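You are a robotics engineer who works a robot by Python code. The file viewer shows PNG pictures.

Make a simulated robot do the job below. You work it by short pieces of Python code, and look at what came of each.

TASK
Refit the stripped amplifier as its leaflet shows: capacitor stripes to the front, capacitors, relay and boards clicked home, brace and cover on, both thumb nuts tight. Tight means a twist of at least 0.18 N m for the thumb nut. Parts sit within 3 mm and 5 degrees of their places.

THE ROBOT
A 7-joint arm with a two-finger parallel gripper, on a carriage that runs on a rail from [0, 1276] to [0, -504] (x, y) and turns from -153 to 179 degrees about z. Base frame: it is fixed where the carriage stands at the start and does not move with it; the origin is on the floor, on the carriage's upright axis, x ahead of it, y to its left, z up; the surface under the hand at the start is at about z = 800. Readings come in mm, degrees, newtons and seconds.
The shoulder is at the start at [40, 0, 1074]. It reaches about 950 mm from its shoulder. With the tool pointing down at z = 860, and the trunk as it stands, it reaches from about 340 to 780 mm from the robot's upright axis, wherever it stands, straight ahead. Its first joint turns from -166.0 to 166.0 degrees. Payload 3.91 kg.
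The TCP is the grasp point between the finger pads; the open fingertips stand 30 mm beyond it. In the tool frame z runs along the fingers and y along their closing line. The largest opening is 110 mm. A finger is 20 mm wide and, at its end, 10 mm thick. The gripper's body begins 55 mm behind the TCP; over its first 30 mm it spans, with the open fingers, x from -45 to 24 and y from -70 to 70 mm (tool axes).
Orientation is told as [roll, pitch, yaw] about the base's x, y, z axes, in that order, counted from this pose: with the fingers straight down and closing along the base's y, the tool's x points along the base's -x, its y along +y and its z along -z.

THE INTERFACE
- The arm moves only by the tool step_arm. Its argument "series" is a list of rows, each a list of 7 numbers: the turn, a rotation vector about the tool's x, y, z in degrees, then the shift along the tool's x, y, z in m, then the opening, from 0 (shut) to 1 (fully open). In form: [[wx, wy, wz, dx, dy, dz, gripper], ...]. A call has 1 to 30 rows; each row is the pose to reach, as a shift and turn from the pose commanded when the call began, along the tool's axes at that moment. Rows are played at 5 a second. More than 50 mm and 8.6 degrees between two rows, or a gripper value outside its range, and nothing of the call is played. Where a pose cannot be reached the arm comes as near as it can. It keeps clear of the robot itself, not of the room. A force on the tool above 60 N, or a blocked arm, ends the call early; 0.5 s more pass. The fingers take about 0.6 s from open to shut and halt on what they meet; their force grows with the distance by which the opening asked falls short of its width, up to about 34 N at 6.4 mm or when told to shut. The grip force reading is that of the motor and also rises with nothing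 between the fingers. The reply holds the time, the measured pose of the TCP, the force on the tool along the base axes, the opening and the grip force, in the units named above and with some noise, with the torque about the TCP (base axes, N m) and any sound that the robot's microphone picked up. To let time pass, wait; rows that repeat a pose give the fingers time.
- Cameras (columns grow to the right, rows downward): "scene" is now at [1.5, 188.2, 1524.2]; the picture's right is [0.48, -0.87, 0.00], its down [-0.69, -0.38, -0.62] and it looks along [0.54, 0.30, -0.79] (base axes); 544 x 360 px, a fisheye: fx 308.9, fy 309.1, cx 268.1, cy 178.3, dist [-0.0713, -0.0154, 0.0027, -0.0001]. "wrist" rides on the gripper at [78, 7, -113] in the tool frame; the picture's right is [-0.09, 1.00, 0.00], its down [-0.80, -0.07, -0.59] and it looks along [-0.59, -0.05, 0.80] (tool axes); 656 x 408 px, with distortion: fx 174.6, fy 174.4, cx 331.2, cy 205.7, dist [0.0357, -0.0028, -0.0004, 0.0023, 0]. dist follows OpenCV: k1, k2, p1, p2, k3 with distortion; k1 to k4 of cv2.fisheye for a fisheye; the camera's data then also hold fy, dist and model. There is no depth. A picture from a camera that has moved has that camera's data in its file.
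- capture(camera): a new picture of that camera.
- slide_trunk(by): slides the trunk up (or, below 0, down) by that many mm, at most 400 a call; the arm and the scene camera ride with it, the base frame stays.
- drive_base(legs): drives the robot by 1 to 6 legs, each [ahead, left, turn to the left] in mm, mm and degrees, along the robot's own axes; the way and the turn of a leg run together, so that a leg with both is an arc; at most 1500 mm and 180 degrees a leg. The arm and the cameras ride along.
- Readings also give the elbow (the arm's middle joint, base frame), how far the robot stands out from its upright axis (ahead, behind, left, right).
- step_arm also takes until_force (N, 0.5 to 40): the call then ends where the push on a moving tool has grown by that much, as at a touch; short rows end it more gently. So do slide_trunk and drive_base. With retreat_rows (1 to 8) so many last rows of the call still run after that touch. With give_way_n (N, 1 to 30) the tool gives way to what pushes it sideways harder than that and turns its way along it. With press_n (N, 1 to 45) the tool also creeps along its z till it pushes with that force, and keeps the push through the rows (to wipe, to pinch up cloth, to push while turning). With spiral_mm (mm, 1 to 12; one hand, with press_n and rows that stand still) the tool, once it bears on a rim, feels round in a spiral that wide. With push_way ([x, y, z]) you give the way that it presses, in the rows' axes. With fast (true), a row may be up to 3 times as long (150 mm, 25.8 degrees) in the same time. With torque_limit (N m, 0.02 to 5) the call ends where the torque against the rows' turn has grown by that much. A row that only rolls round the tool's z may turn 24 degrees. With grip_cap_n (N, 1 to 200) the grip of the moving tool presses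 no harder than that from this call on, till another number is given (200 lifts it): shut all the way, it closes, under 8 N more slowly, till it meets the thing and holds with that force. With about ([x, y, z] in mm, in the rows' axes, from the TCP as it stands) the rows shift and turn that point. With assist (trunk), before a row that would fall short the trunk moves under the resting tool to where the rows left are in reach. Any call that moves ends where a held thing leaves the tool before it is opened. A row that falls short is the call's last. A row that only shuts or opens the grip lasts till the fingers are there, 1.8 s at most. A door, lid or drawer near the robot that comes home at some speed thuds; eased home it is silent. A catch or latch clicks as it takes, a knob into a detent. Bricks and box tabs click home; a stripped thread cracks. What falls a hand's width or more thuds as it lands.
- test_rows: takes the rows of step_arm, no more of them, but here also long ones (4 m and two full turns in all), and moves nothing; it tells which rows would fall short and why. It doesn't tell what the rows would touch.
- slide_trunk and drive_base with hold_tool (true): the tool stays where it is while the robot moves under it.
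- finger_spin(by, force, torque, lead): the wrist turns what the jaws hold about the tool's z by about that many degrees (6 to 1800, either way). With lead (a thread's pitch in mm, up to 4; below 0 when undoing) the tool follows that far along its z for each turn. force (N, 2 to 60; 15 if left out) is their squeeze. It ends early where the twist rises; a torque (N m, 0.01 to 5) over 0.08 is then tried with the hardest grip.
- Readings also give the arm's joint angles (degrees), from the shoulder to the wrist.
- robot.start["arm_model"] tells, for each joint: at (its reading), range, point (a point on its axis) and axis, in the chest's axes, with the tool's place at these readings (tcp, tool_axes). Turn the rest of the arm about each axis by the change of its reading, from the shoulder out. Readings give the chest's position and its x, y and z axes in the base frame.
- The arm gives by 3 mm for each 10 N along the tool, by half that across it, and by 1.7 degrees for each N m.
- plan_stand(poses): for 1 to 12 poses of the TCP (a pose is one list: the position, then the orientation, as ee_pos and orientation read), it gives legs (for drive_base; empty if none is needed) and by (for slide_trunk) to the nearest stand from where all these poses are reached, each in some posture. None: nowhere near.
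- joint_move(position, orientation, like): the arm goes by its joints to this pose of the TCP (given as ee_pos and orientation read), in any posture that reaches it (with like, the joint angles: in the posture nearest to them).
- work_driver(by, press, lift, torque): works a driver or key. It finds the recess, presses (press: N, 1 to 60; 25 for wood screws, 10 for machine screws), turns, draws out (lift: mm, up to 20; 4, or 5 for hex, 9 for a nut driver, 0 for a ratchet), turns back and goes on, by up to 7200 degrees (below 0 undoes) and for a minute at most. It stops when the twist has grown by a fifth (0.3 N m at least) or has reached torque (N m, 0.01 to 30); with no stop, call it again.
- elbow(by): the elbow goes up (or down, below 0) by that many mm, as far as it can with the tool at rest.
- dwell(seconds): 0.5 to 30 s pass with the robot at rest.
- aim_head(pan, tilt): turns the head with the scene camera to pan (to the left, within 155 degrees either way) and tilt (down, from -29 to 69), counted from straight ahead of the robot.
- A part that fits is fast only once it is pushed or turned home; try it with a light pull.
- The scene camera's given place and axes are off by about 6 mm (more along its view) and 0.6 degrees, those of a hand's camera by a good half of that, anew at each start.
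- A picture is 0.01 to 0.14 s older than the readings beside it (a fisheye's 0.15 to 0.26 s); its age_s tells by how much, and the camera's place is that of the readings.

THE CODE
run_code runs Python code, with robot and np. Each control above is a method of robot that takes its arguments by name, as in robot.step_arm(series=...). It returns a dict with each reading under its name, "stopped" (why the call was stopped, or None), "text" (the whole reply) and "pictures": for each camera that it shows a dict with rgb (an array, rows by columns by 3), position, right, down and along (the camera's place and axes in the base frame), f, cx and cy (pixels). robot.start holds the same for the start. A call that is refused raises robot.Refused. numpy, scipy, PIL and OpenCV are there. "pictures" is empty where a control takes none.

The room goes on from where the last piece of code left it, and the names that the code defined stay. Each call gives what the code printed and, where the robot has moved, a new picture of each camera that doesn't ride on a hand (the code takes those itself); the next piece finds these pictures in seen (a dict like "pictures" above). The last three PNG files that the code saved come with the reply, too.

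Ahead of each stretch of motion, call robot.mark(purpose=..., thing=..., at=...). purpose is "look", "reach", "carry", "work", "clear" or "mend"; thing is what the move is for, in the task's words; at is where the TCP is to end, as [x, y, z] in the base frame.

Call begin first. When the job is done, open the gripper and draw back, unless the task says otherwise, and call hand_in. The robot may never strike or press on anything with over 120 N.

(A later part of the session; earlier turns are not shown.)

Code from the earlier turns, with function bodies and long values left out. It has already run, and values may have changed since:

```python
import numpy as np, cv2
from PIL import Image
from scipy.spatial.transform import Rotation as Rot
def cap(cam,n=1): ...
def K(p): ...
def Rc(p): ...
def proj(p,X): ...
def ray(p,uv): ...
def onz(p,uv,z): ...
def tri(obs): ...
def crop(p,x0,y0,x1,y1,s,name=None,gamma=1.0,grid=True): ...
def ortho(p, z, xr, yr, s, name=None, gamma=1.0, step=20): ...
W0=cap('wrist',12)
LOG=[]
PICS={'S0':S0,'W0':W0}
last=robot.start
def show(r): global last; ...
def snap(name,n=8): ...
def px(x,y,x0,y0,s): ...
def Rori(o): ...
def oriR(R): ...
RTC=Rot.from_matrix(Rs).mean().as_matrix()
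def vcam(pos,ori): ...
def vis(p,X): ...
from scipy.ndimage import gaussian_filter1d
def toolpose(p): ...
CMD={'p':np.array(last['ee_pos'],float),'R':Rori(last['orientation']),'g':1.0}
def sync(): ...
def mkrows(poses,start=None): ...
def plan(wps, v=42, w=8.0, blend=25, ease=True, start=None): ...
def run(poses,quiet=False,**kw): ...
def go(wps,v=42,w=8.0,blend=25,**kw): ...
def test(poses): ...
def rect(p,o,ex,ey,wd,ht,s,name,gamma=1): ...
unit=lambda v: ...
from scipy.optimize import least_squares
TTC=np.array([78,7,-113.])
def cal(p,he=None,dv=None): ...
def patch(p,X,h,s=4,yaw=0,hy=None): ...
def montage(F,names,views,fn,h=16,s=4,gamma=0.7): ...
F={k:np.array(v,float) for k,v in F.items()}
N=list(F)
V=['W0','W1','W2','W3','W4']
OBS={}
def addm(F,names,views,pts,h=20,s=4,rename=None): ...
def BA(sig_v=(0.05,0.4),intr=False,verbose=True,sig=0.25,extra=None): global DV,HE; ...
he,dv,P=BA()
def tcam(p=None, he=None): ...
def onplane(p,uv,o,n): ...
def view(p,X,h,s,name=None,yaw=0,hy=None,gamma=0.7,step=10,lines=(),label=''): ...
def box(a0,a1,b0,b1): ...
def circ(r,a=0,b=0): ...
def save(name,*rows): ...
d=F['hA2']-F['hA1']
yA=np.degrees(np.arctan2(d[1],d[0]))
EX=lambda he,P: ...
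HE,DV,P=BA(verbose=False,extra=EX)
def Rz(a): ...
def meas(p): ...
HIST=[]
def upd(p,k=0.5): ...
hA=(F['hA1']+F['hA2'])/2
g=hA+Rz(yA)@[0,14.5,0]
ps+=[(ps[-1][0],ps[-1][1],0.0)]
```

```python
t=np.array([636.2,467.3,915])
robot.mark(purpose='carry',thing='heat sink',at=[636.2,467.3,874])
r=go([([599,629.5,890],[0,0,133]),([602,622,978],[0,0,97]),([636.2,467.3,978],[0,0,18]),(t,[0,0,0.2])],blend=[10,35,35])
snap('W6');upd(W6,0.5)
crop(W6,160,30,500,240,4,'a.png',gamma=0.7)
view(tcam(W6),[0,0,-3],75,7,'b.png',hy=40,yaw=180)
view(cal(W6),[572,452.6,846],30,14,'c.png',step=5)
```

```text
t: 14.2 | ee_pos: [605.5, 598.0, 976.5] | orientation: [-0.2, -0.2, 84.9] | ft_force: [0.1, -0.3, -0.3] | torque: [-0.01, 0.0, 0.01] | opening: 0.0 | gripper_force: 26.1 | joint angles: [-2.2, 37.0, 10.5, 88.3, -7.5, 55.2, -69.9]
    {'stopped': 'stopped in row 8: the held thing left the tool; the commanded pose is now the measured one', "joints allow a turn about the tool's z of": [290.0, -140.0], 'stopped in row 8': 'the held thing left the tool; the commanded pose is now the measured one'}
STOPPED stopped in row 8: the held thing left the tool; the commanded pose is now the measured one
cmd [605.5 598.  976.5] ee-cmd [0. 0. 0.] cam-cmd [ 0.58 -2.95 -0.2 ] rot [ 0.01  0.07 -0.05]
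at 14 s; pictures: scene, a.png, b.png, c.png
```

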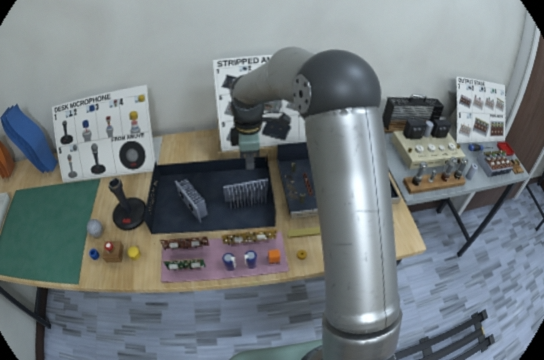

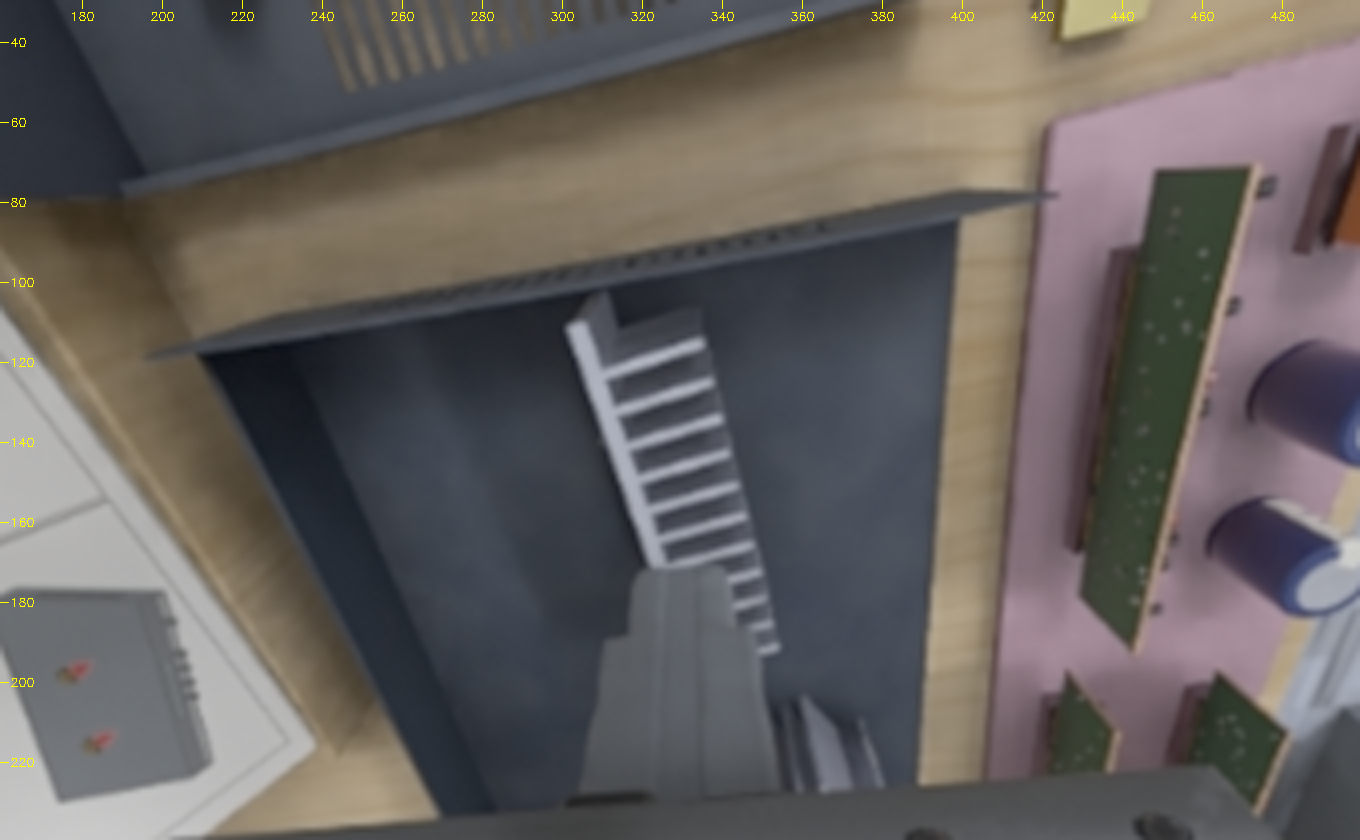

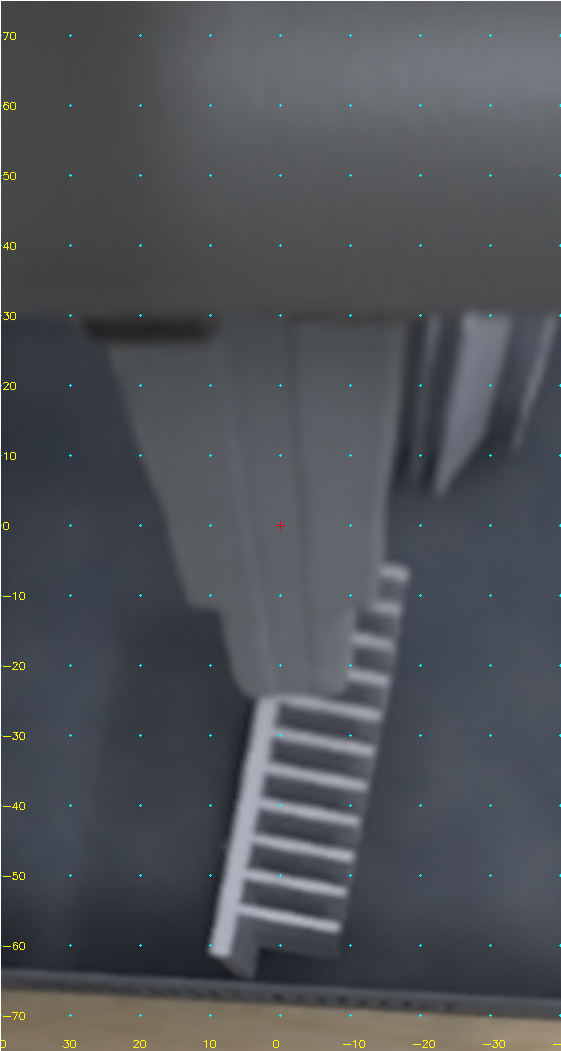

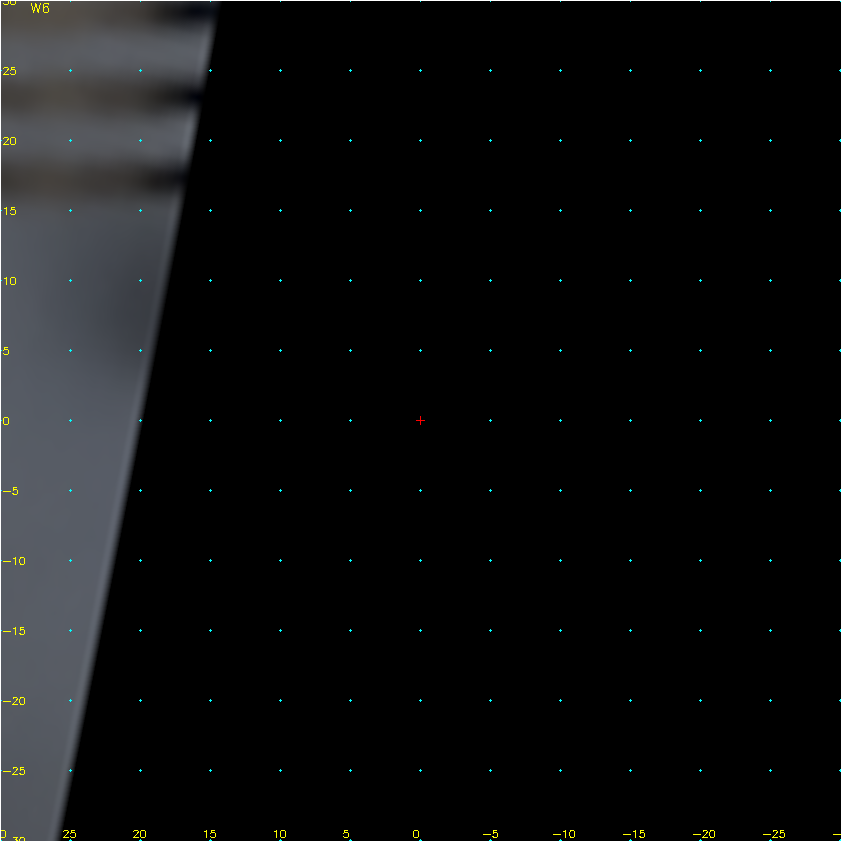

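```python
print(last['text']); print(W6['age_s'],W5['age_s']); print(LOG[-2]['text'])
snap('S6'); snap('W7')
print(W7['age_s'],W7['position'],W6['position'],np.abs(W7['img']-W6['img']).mean())
save('a.png',[crop(S3,130,130,330,290,4,gamma=0.7),crop(S6,130,130,330,290,4,gamma=0.7)])
crop(W7,0,0,656,408,2,'b.png',gamma=0.7)
ortho(cal(W7),868.8,(500,780),(500,740),4.5,'c.png',gamma=0.7)
```

```text
t: 14.2
ee_pos: [605.5, 598.0, 976.5]
orientation: [-0.2, -0.2, 84.9]
ft_force: [0.1, -0.3, -0.3]
torque: [-0.01, 0.0, 0.01]
opening: 0.0
gripper_force: 26.1
joint angles: [-2.2, 37.0, 10.5, 88.3, -7.5, 55.2, -69.9]
elbow: [297.5, 522.1, 1354.1]
joints allow a turn about the tool's z of: [290.0, -140.0]
trunk travel left (down, up): [-519.0, 71.0]
robot x, y, heading: [-1.3, 504.0, -0.2]
stands out: [664.0, 209.0, 984.0, 1216.0]
chest position: [-0.1, 502.7, 1074.1]
chest axes: [[1.0, -0.0015, 0.0001], [0.0015, 1.0, -0.0001], [-0.0001, 0.0001, 1.0]]
head pan, tilt: [-7.9, 46.9]
stopped in row 8: the held thing left the tool; the commanded pose is now the measured one
0.013 0.028
t: 12.3
ee_pos: [599.2, 628.5, 867.2]
orientation: [-0.3, 0.0, 136.2]
ft_force: [0.2, -0.6, 0.5]
torque: [-0.13, -0.04, -0.05]
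opening: 34.2
gripper_force: 34.2
joint angles: [0.7, 47.9, 19.6, 91.1, -20.5, 44.4, -108.7]
elbow: [348.0, 510.9, 1303.5]
joints allow a turn about the tool's z of: [340.0, -90.0]
trunk travel left (down, up): [-519.0, 71.0]
robot x, y, heading: [-1.3, 504.0, -0.2]
stands out: [674.0, 209.0, 984.0, 1216.0]
chest position: [0.0, 502.6, 1074.1]
chest axes: [[1.0, -0.0015, -0.0001], [0.0015, 1.0, 0.0], [0.0001, 0.0, 1.0]]
head pan, tilt: [-7.9, 46.9]
0.013 [ 591.9  517.6 1089. ] [ 591.9  517.6 1089. ] 0.38252684
at 14 s; pictures: a.png, b.png, c.png
```

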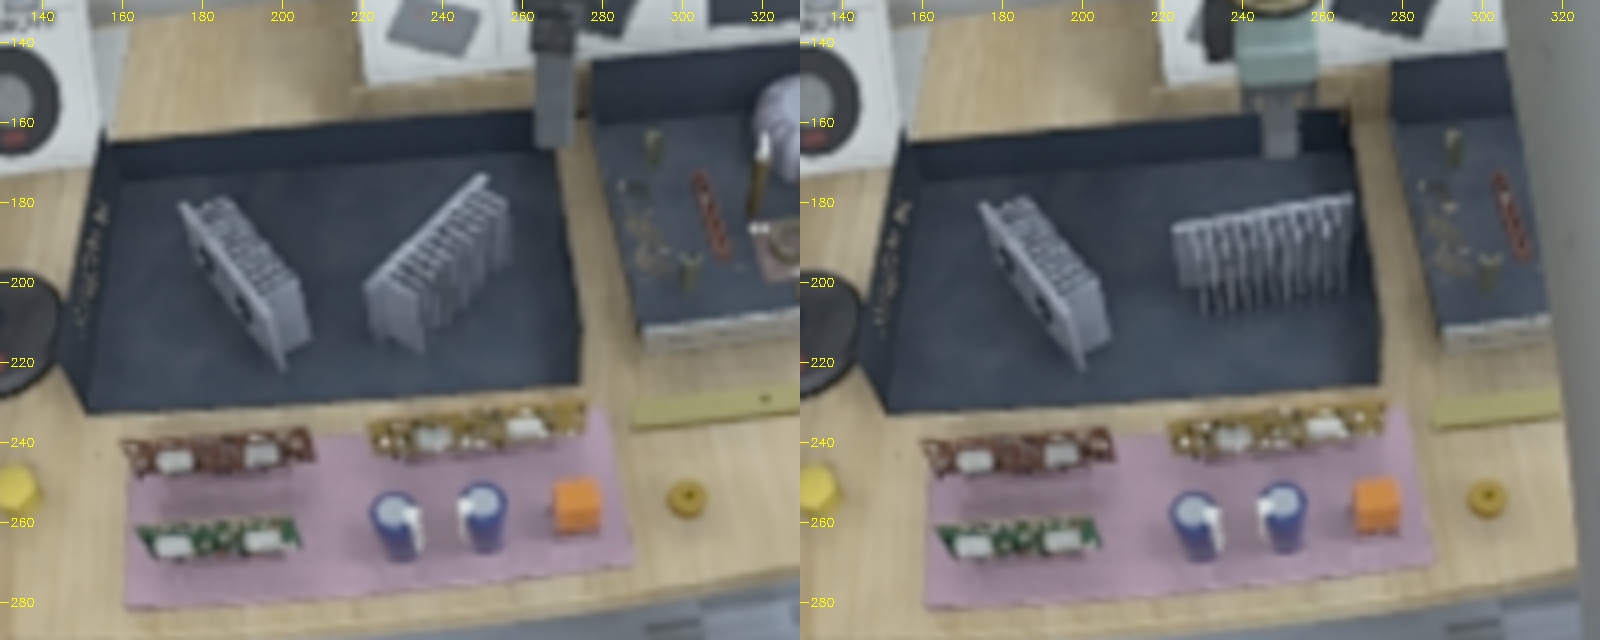

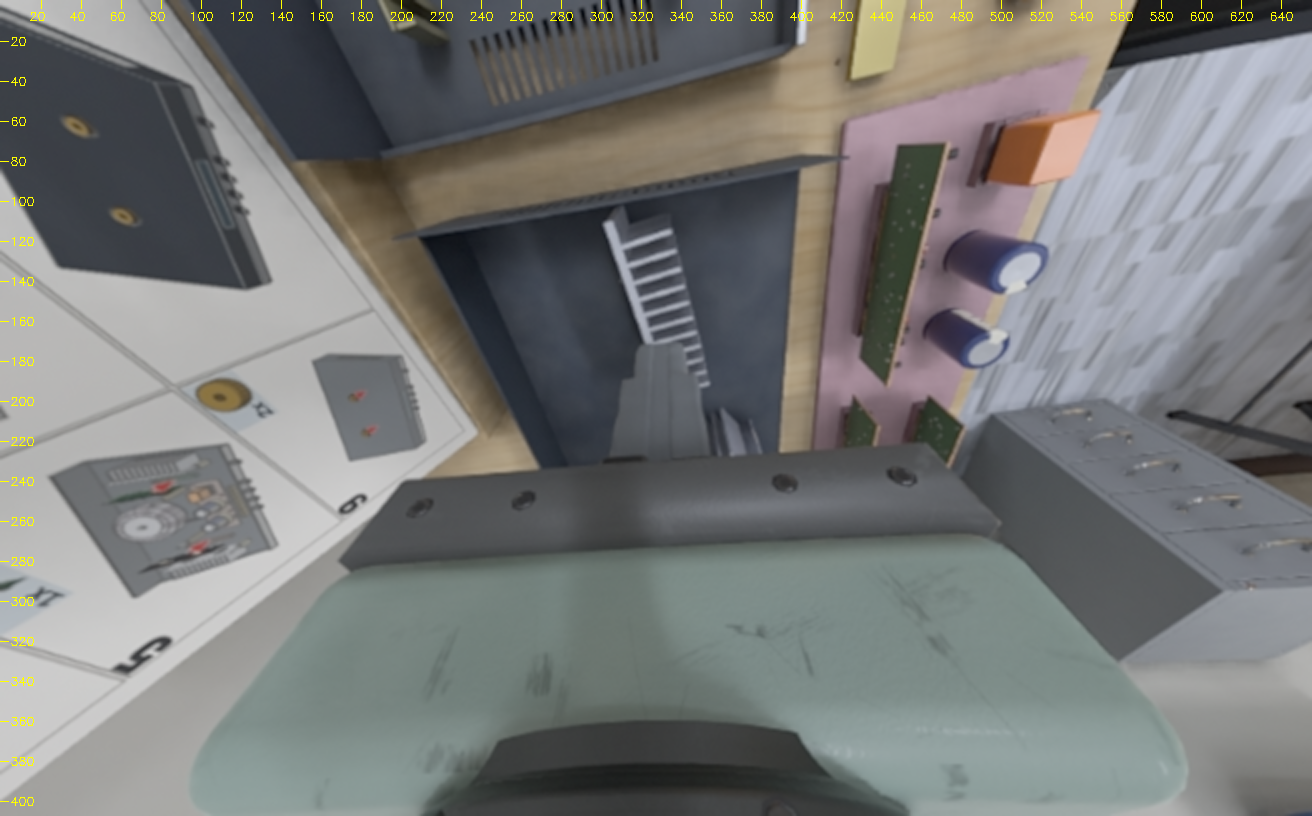

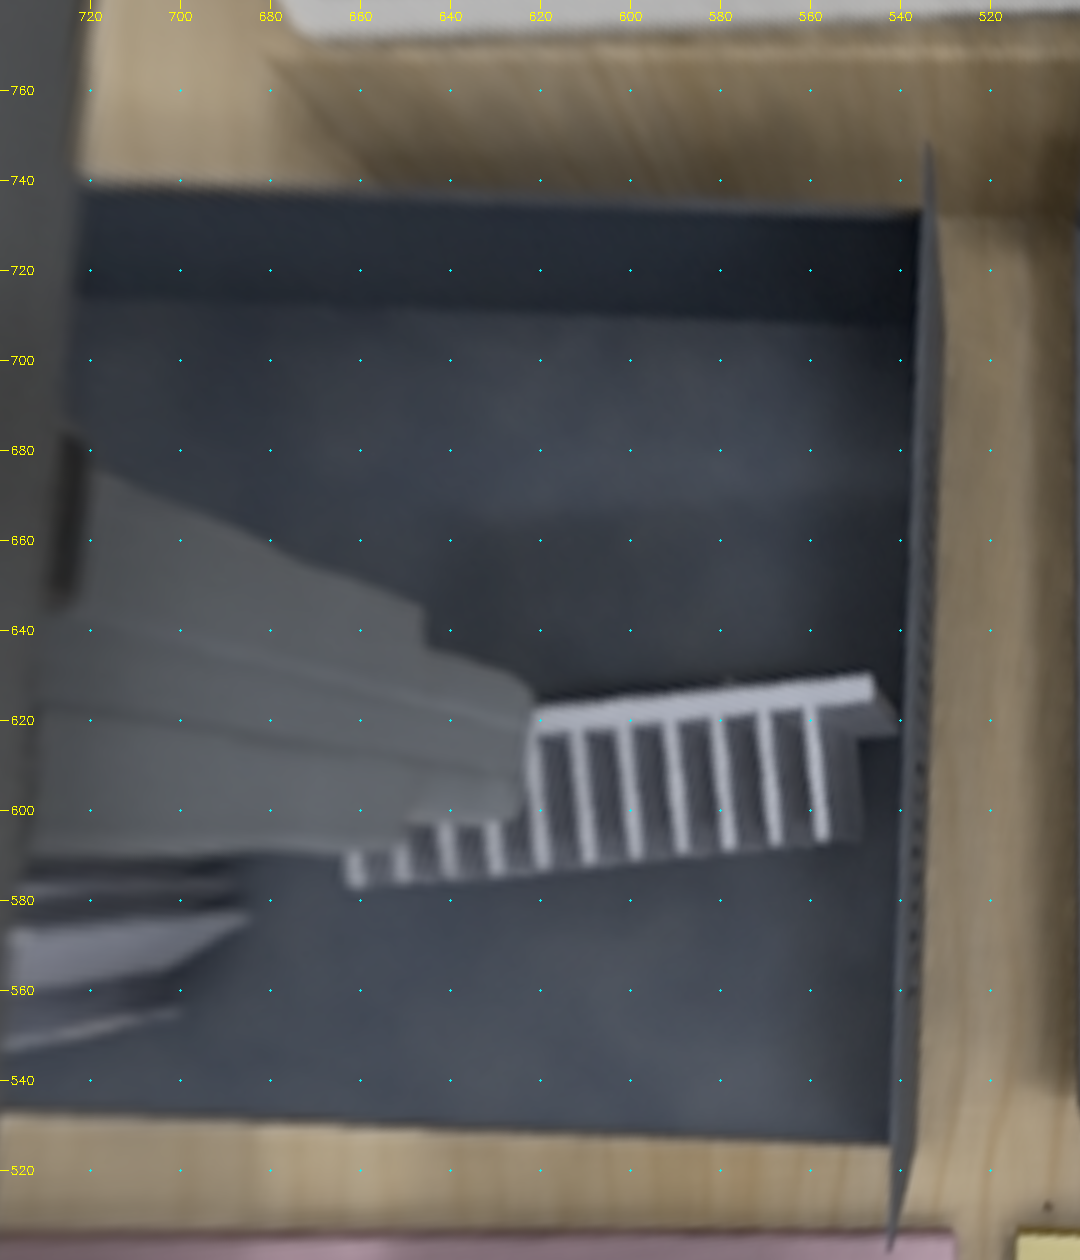

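```python
g=np.array([606.6,611,853])
robot.mark(purpose='mend',thing='heat sink',at=g.tolist())
ps=plan([(g+[0,0,85],[0,0,94],0.52),(g+[0,0,50],[0,0,95.5],0.52),(g,None,0.5)],v=22)
r=run(ps,until_force=12)
if not r['stopped']:
    r=run([(g,CMD['R'],0.0)])
    snap('W8');upd(W8,0)
    ps=plan([(g+[0,2,18],)],v=9); r=run(ps+[ps[-1]]*2)
    snap('W9');upd(W9,0.5)
    save('a.png',[view(tcam(p),[0,0,-16],75,7,hy=40,yaw=180) for p in (W8,W9)])
    print(r['text'])
```

```text
t: 19.6 | ee_pos: [609.1, 610.7, 854.1] | orientation: [0.1, 0.0, 95.2] | ft_force: [1.1, 0.1, 0.1] | torque: [0.0, -0.03, 0.02] | opening: 54.6 | gripper_force: 0.0 | joint angles: [-3.2, 48.8, 11.2, 89.4, -12.2, 43.0, -75.6]
    {"joints allow a turn about the tool's z of": [300.0, -130.0]}
t: 20.6 | ee_pos: [609.2, 610.8, 853.9] | orientation: [0.0, 0.0, 95.2] | ft_force: [-0.6, -0.5, 3.0] | torque: [-0.4, -0.08, -0.04] | opening: 34.2 | gripper_force: 34.0 | joint angles: [-3.2, 48.9, 11.2, 89.5, -12.2, 42.9, -75.6]
    {'mean force': [0.07, 0.1, 0.23], "joints allow a turn about the tool's z of": [300.0, -130.0]}
cmd [606.6 611.  853. ] ee-cmd [ 2.6 -0.2  0.9] cam-cmd [ 2.19 -1.01 -0.48] rot [ 0.04  0.05 -0.37]
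t: 21.6 | ee_pos: [607.9, 612.8, 870.6] | orientation: [0.1, 0.0, 95.2] | ft_force: [1.0, 0.1, -2.2] | torque: [-0.03, -0.02, 0.03] | opening: 34.2 | gripper_force: 33.9 | joint angles: [-3.1, 46.9, 11.6, 89.7, -11.9, 44.7, -75.7]
    {'mean force': [-0.04, -0.13, -2.62], "joints allow a turn about the tool's z of": [300.0, -130.0]}
cmd [606.6 613.  871. ] ee-cmd [ 1.3 -0.2 -0.4] cam-cmd [ 1.56 -1.42 -1.22] rot [ 0.06  0.11 -0.33]
t: 21.6
ee_pos: [607.9, 612.8, 870.6]
orientation: [0.1, 0.0, 95.2]
ft_force: [1.0, 0.1, -2.2]
mean force: [-0.04, -0.13, -2.62]
torque: [-0.03, -0.02, 0.03]
opening: 34.2
gripper_force: 33.9
joint angles: [-3.1, 46.9, 11.6, 89.7, -11.9, 44.7, -75.7]
elbow: [343.1, 526.3, 1306.0]
joints allow a turn about the tool's z of: [300.0, -130.0]
trunk travel left (down, up): [-519.0, 71.0]
robot x, y, heading: [-1.3, 504.0, -0.2]
stands out: [665.0, 209.0, 984.0, 1216.0]
chest position: [0.1, 502.6, 1074.1]
chest axes: [[1.0, -0.0015, -0.0001], [0.0015, 1.0, 0.0], [0.0001, 0.0, 1.0]]
head pan, tilt: [-7.9, 46.9]
at 22 s; pictures: scene, a.png
```

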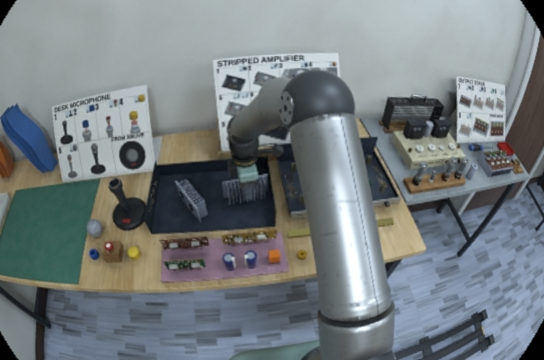

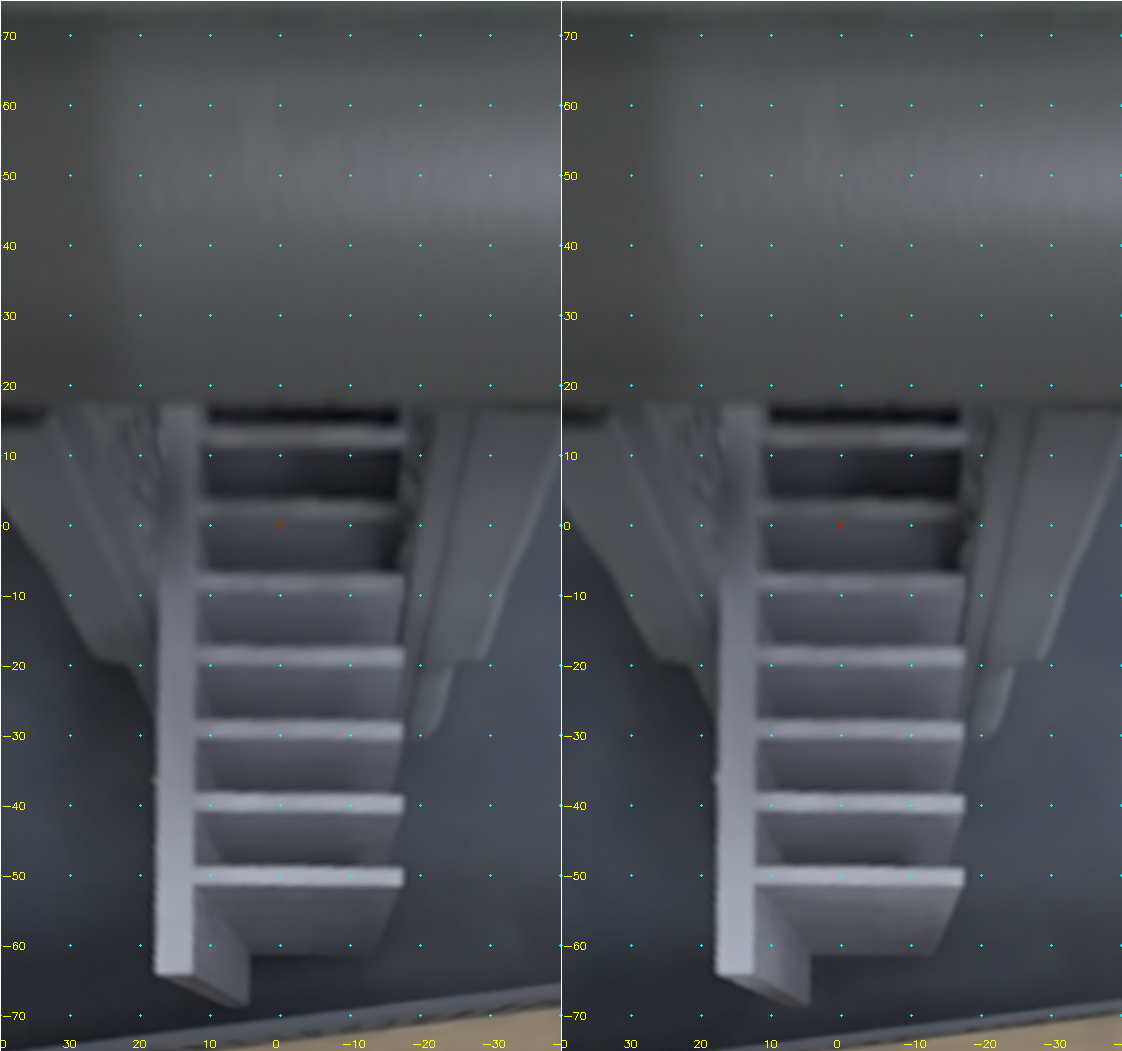

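```python
t=np.array([635.8,467.2,902])
robot.mark(purpose='carry',thing='heat sink',at=[635.8,467.2,862])
r=go([([608,615,962],[0,0,85]),([635.8,467.2,962],[0,0,12]),(t,[0,0,-0.2])],v=30,w=7,blend=[22,30])
snap('W10');upd(W10,0.5)
crop(W10,160,30,500,240,4,'a.png',gamma=0.7)
view(tcam(W10),[0,0,-16],75,7,'b.png',hy=40,yaw=180)
view(cal(W10),[572,452.6,846],30,14,'c.png',step=5)
```

```text
t: 25.7 | ee_pos: [635.7, 468.7, 902.4] | orientation: [0.2, 0.2, -0.1] | ft_force: [-0.1, -0.2, -2.1] | torque: [0.03, 0.04, -0.02] | opening: 34.2 | gripper_force: 33.4 | joint angles: [-2.3, 46.1, -8.4, 84.6, 8.1, 50.1, -8.8]
    {"joints allow a turn about the tool's z of": [210.0, -200.0]}
cmd [635.8 467.2 902. ] ee-cmd [-0.1  1.5  0.4] cam-cmd [-0.23  0.39 -0.27] rot [0.21 0.15 0.1 ]
at 26 s; pictures: scene, a.png, b.png, c.png
```

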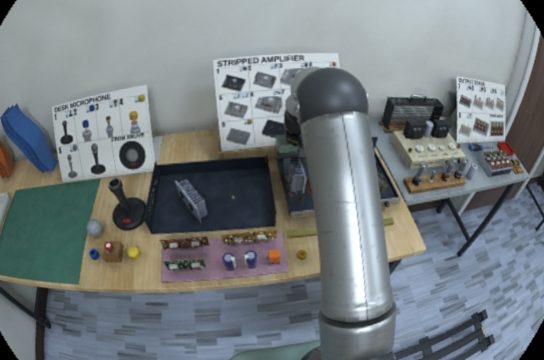

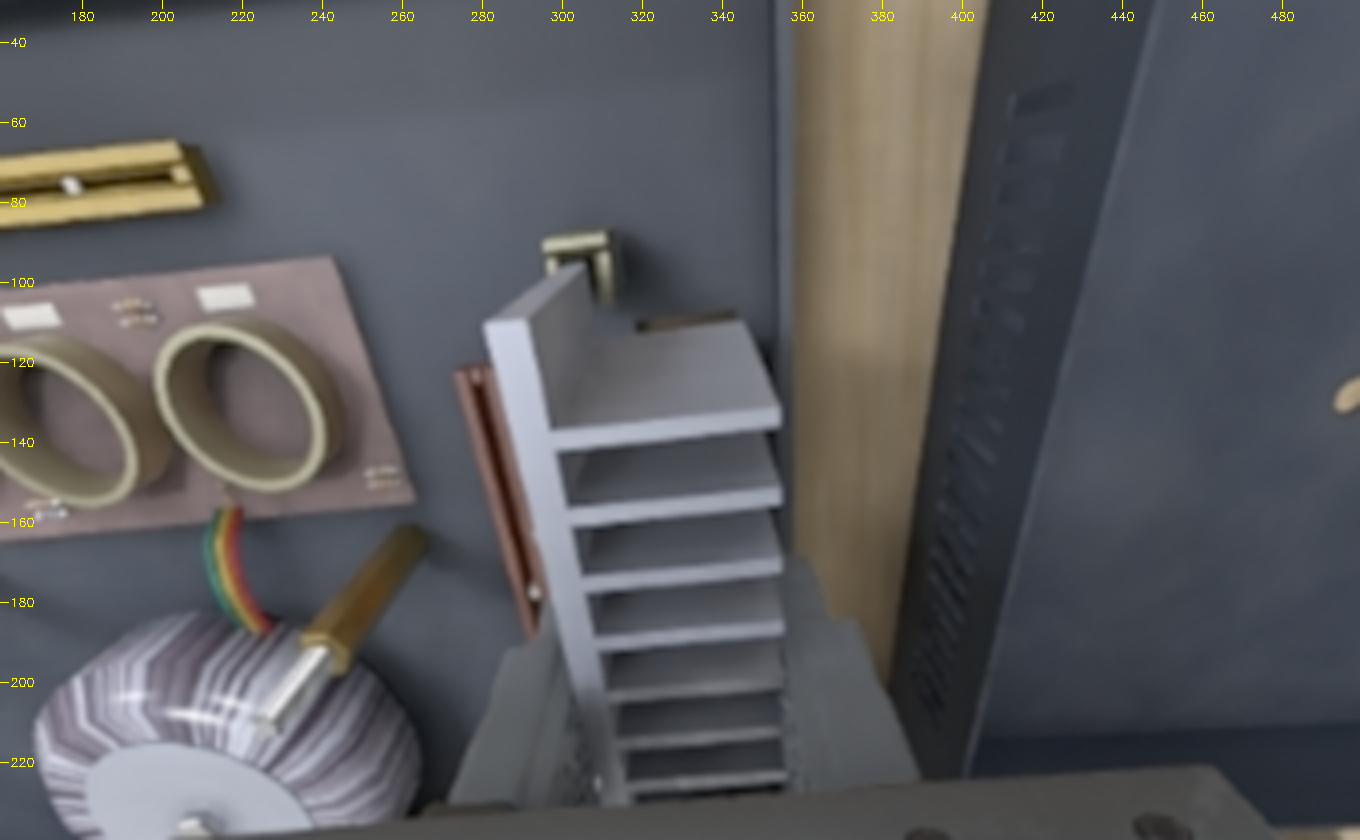

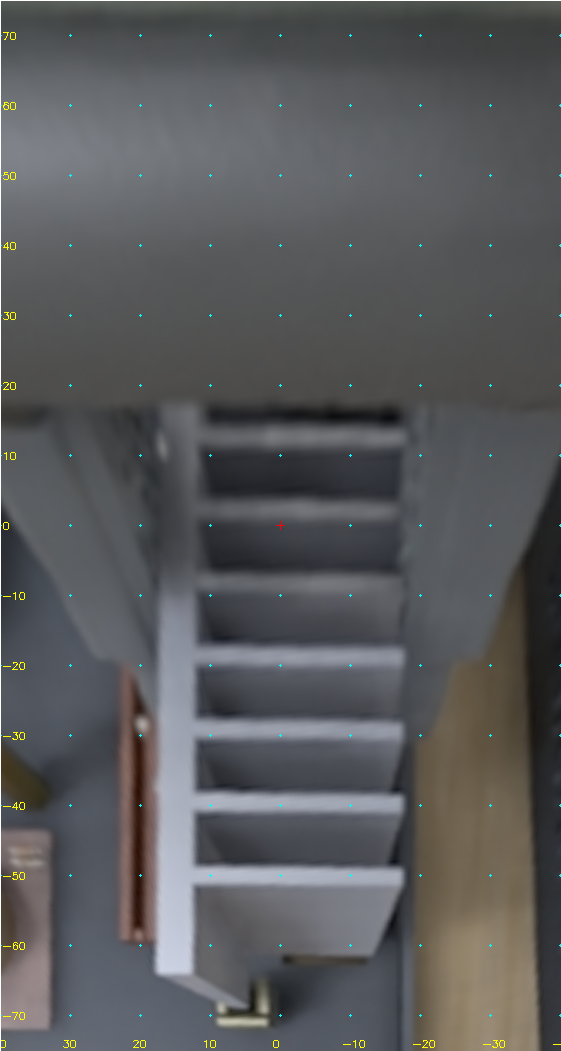

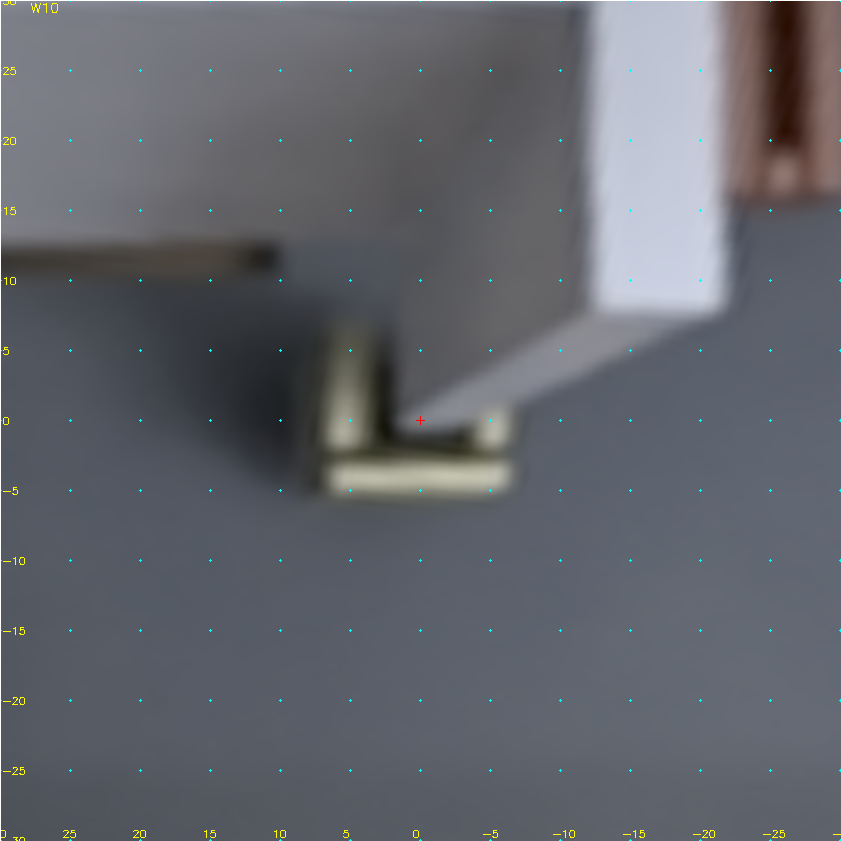

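```python
def edge(p,X,yaw,h,wid=3,sign=0,ch=None,s=8,ridge=0,full=False,n=12):
    # line through X along yaw on the level plane; gives offset to the left at X and the extra yaw
    c=patch(p,X,h,s,yaw,wid+2).astype(float)
    g=c.mean(2) if ch is None else c@np.array(ch,float)
    H,Wd=g.shape; A=[];B=[]
    for idx in np.array_split(np.arange(H),n):
        pr=g[idx].mean(0)
        if ridge: d=-gaussian_filter1d(pr,ridge*s,order=2,truncate=6,mode='nearest')*(sign or 1)
        else:
            d=gaussian_filter1d(pr,0.4*s,order=1); d=np.abs(d) if sign==0 else d*sign
        k=np.argmax(d[2*s:-2*s])+2*s; den=d[k-1]-2*d[k]+d[k+1]
        k=k+(np.clip(0.5*(d[k-1]-d[k+1])/den,-1,1) if den<0 else 0)
        A.append((H//2-idx.mean())/s);B.append((Wd//2-k)/s)
    A=np.array(A);B=np.array(B)
    so=least_squares(lambda x:x[0]+x[1]*A-B,[np.median(B),0],loss='cauchy',f_scale=0.2)
    out=np.array([so.x[0],np.degrees(so.x[1]),np.median(np.abs(so.fun))])
    return (out,A,B) if full else out
p=cal(W10)
print('plate',edge(p,[610,452.6,918],0,34,ridge=2.2,wid=5))
print('pcb front',edge(p,[567,335,816.5],90,48))
print('pcb back',edge(p,[627,335,816.5],90,48))
print('yellow',edge(p,[550.5,320,820],90,45,ridge=1,sign=-1))
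print('red',edge(p,[612,419,820],0,20,ridge=1,sign=-1))
for q in (W1,):
    print('W1 pcb front',edge(cal(q),[567,315,816.5],90,70),'yellow',edge(cal(q),[550.5,320,820],90,45,ridge=1.5,sign=-1))
ortho(p,816.5,(510,700),(230,520),5,'a.png',gamma=0.7,step=10)
```

```text
plate [0.16 1.02 0.16]
pcb front [-0.37  0.35  0.03]
pcb back [1.23 0.27 0.03]
yellow [-0.2   0.43  0.07]
red [-0.13  0.39  0.04]
W1 pcb front [-0.97  0.17  0.57] yellow [-1.88  0.36  0.03]
at 26 s; pictures: a.png
```

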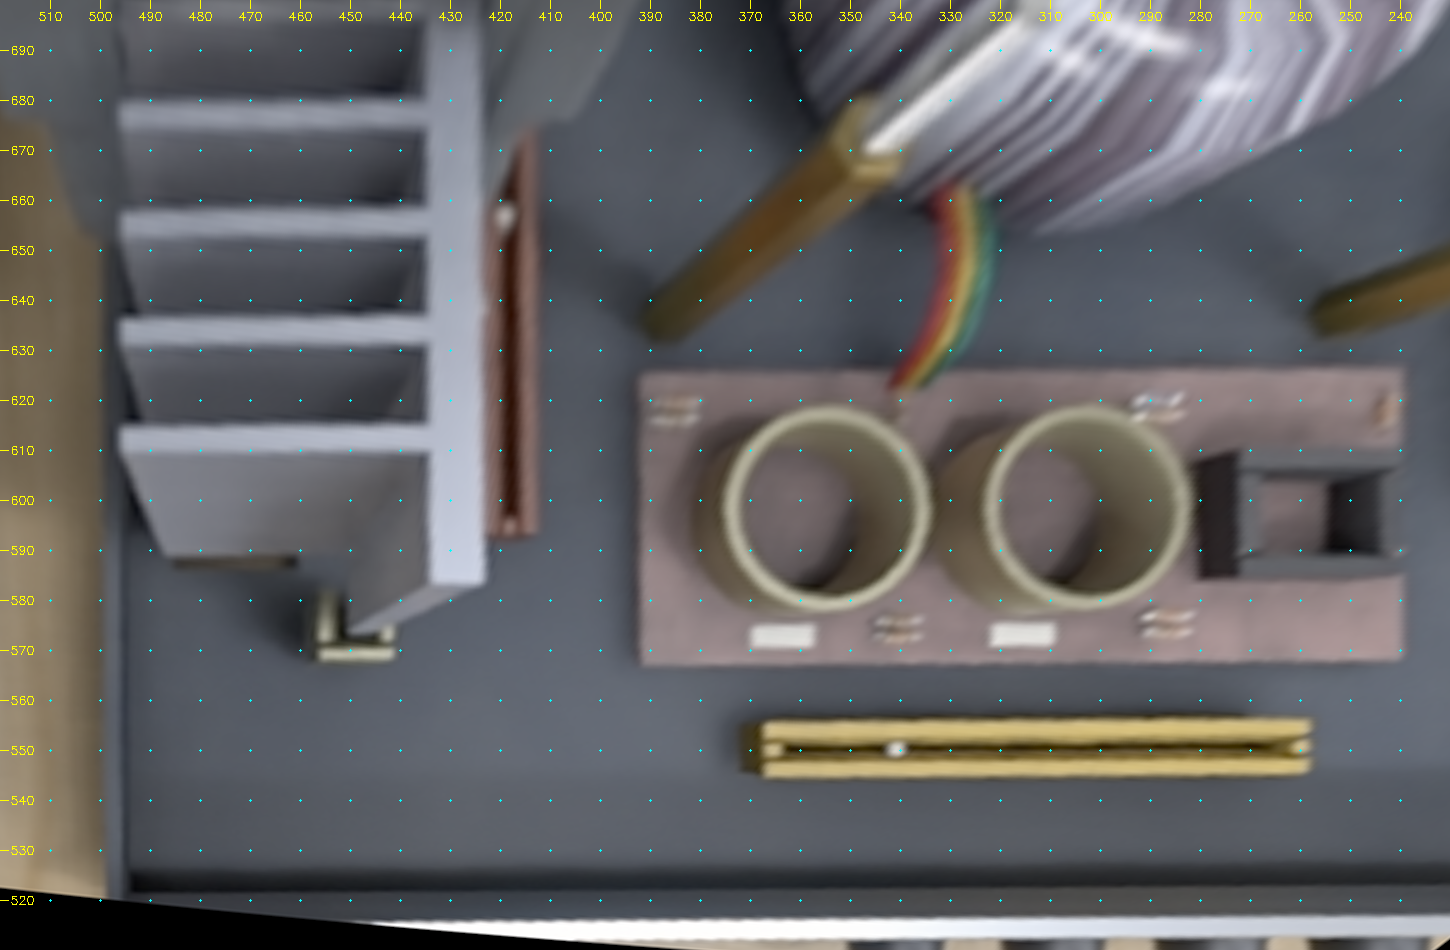

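```python
t=CMD['p']+[0,0.2,0]; t[2]=856
r=go([(t,)],v=5,until_force=7)
snap('W11');upd(W11,0)
crop(W11,160,30,500,240,4,'a.png',gamma=0.7)
```

```text
t: 28.3 | ee_pos: [635.2, 467.6, 863.2] | orientation: [0.1, 0.1, 0.0] | ft_force: [0.1, 1.3, -2.2] | torque: [0.02, -0.01, -0.03] | opening: 34.2 | gripper_force: 34.0 | joint angles: [-1.8, 49.8, -7.8, 84.8, 8.4, 46.1, -9.2]
    {'stopped': "stopped in row 11: the force on the tool changed by as much as was asked; the commanded pose now lies on the row's line, as far along as the tool got", "joints allow a turn about the tool's z of": [210.0, -200.0], 'stopped in row 11': "the force on the tool changed by as much as was asked; the commanded pose now lies on the row's line, as far along as the tool got"}
STOPPED stopped in row 11: the force on the tool changed by as much as was asked; the commanded pose now lies on the row's line, as far along as the tool got
cmd [635.2 467.6 863.2] ee-cmd [0. 0. 0.] cam-cmd [ 1.12 -1.1  -0.72] rot [0.06 0.02 0.03]
at 28 s; pictures: scene, a.png
```

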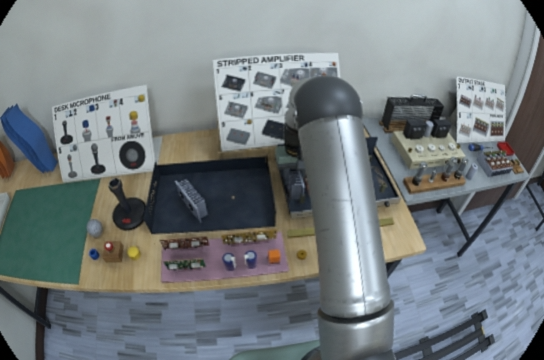

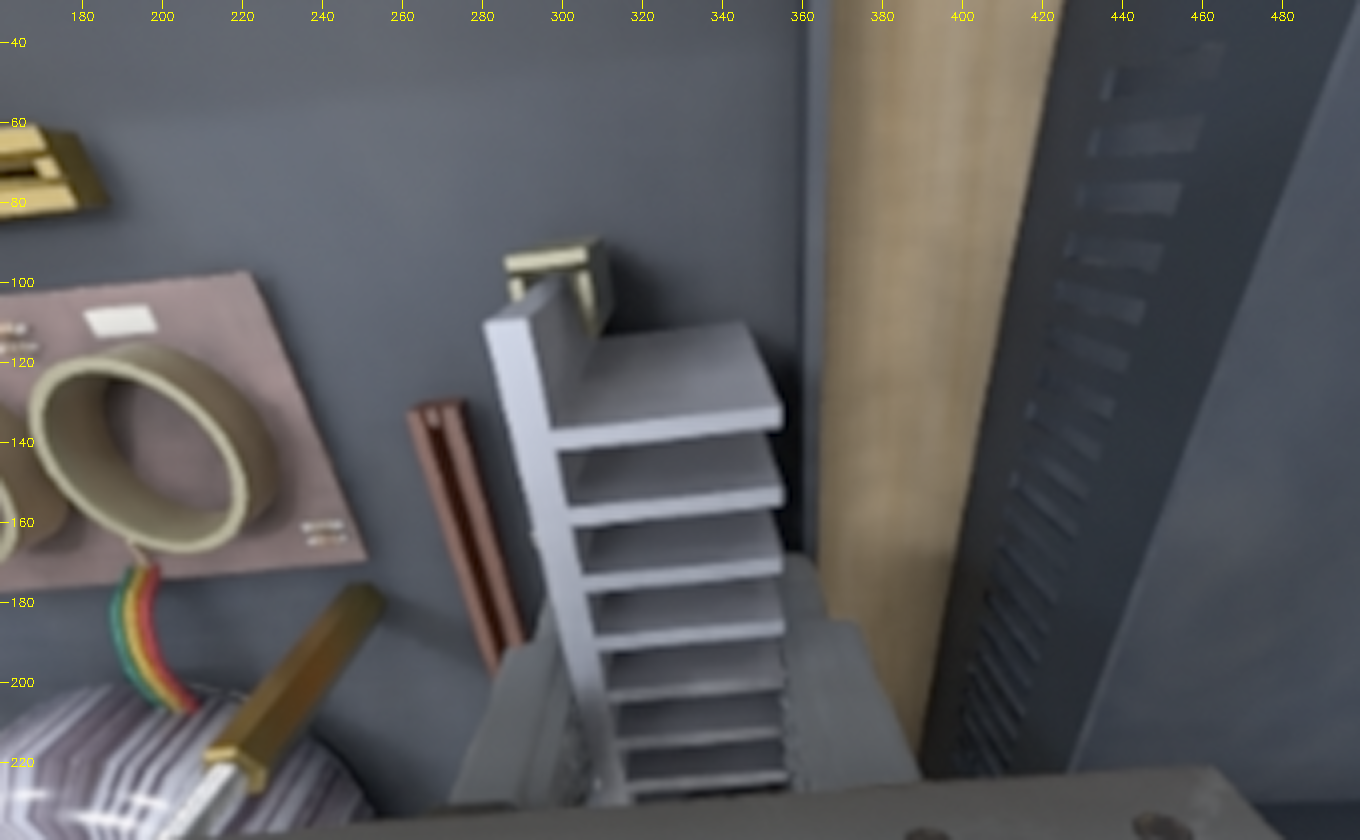

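```python
e=onz(cal(W2),proj(W2,[[570,810,800],[712,895,800]]),868.8); print(e,np.linalg.norm(e[1]-e[0]))
hB=e.mean(0); yB=np.degrees(np.arctan2(*(e[1]-e[0])[[1,0]])); g=hB+Rz(yB)@[-1,-14.5,0]; print(g,yB)
robot.mark(purpose='clear',thing='heat sink',at=[635,467,935])
p0=CMD['p'].copy()
run([(p0,CMD['R'],0.46)])
robot.mark(purpose='reach',thing='heat sink',at=[g[0],g[1],853])
r=go([([p0[0],p0[1],950],None,0.46),([g[0],g[1],950],[0,0,yB],0.52),([g[0],g[1],915],)],blend=[35,20])
snap('W12');upd(W12,0.5);snap('S12')
save('a.png',[view(cal(W12),hB,75,7,yaw=yB,hy=40,lines=[box(-66,66,-2.6,2.6)])])
crop(W12,0,0,656,408,2,'b.png',gamma=0.7)
```

```text
[[542.54 754.95 868.8 ]
 [660.03 824.67 868.8 ]] 136.61560826620686
[607.82 776.83 868.8 ] 30.684051445425226
t: 28.9 | ee_pos: [635.3, 467.6, 863.3] | orientation: [0.2, 0.1, 0.0] | ft_force: [0.1, 0.0, -0.2] | torque: [0.02, 0.0, -0.02] | opening: 50.5 | gripper_force: 0.0 | joint angles: [-1.8, 49.8, -7.8, 84.8, 8.4, 46.1, -9.2]
    {'mean force': [-0.2, -0.05, -1.01], "joints allow a turn about the tool's z of": [210.0, -200.0]}
t: 31.8 | ee_pos: [611.2, 778.9, 912.1] | orientation: [-0.2, 0.1, 30.5] | ft_force: [0.1, -1.3, -0.2] | torque: [-0.02, 0.01, 0.03] | opening: 56.2 | gripper_force: 0.1 | joint angles: [-25.9, 49.9, 0.2, 74.6, -0.4, 55.5, -4.3]
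    {"joints allow a turn about the tool's z of": [210.0, -200.0]}
cmd [607.82 776.83 915.  ] ee-cmd [ 3.38  2.07 -2.9 ] cam-cmd [ 2.9   1.44 -3.61] rot [-0.2  -0.04 -0.2 ]
at 32 s; pictures: scene, a.png, b.png
```

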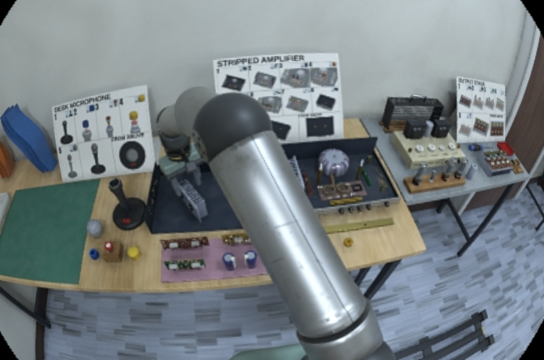

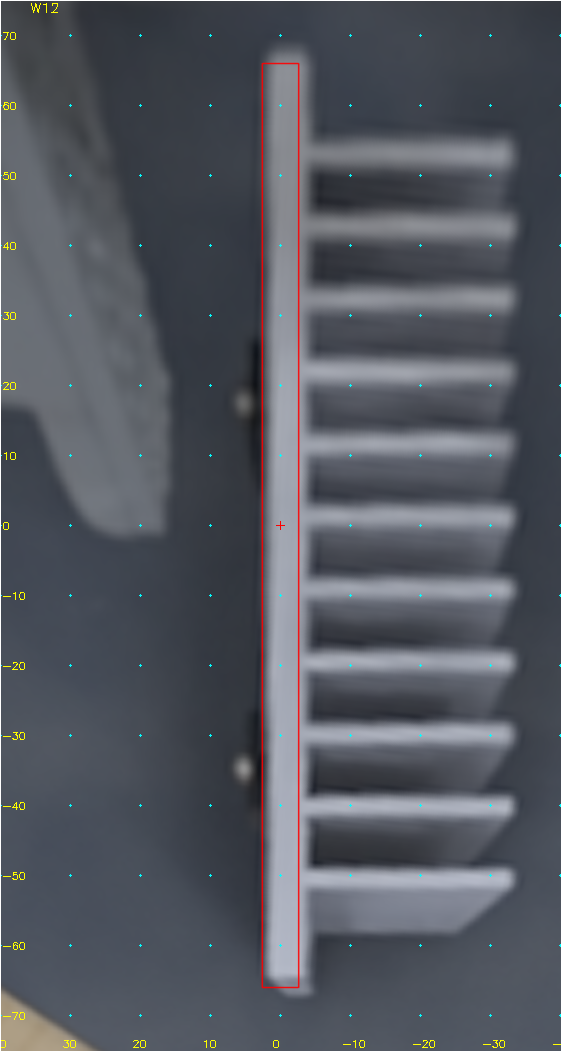

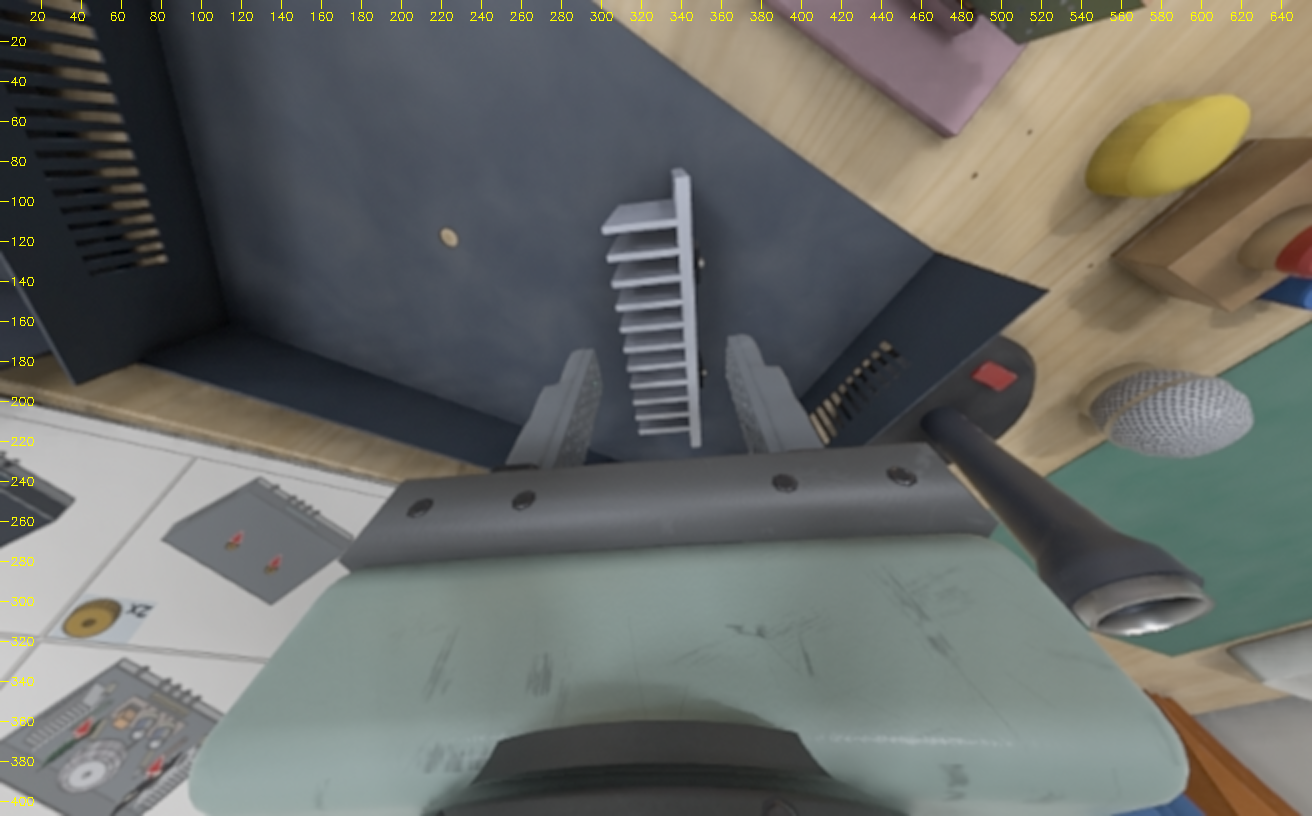

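```python
def anchor(p):
    # make the commanded place equal to where this picture says that the tool is
    CMD['p']=toolpose(p)[0].copy()
def sync():
    CMD['p']=np.array(last['ee_pos'],float)-[0,1.0,0.6]
    if 'measured one' in (last['stopped'] or ''): CMD['R']=Rori(last['orientation'])
anchor(W12)
g=hB+Rz(yB)@[0.7,-15.4,0]; g[2]=853
robot.mark(purpose='reach',thing='heat sink',at=g.tolist())
ps=plan([(g,[0,0,yB+0.1],0.5)],v=22); ps+=[(ps[-1][0],ps[-1][1],0.0)]
r=run(ps)
snap('W13');upd(W13,0)
save('a.png',[view(tcam(W13),[0,0,-16],75,7,hy=40,yaw=180)]+[view(cal(p),[639.2,182.6,846],75,7,hy=16,yaw=0.3,lines=[box(-66,66,-2.5,2.5)]) for p in (W10,W2,W1,W0)])
```

```text
t: 33.4 | ee_pos: [609.7, 774.8, 854.2] | orientation: [-0.1, 0.1, 30.5] | ft_force: [0.1, 0.9, 0.0] | torque: [-0.05, 0.11, 0.01] | opening: 34.3 | gripper_force: 34.2 | joint angles: [-25.5, 54.6, 0.3, 75.8, -0.5, 49.6, -4.6]
    {"joints allow a turn about the tool's z of": [210.0, -200.0]}
cmd [609.74 776.93 853.  ] ee-cmd [-0.04 -2.13  1.2 ] cam-cmd [-0.85 -2.61  1.4 ] rot [-0.1  -0.04 -0.29]
at 33 s; pictures: scene, a.png
```

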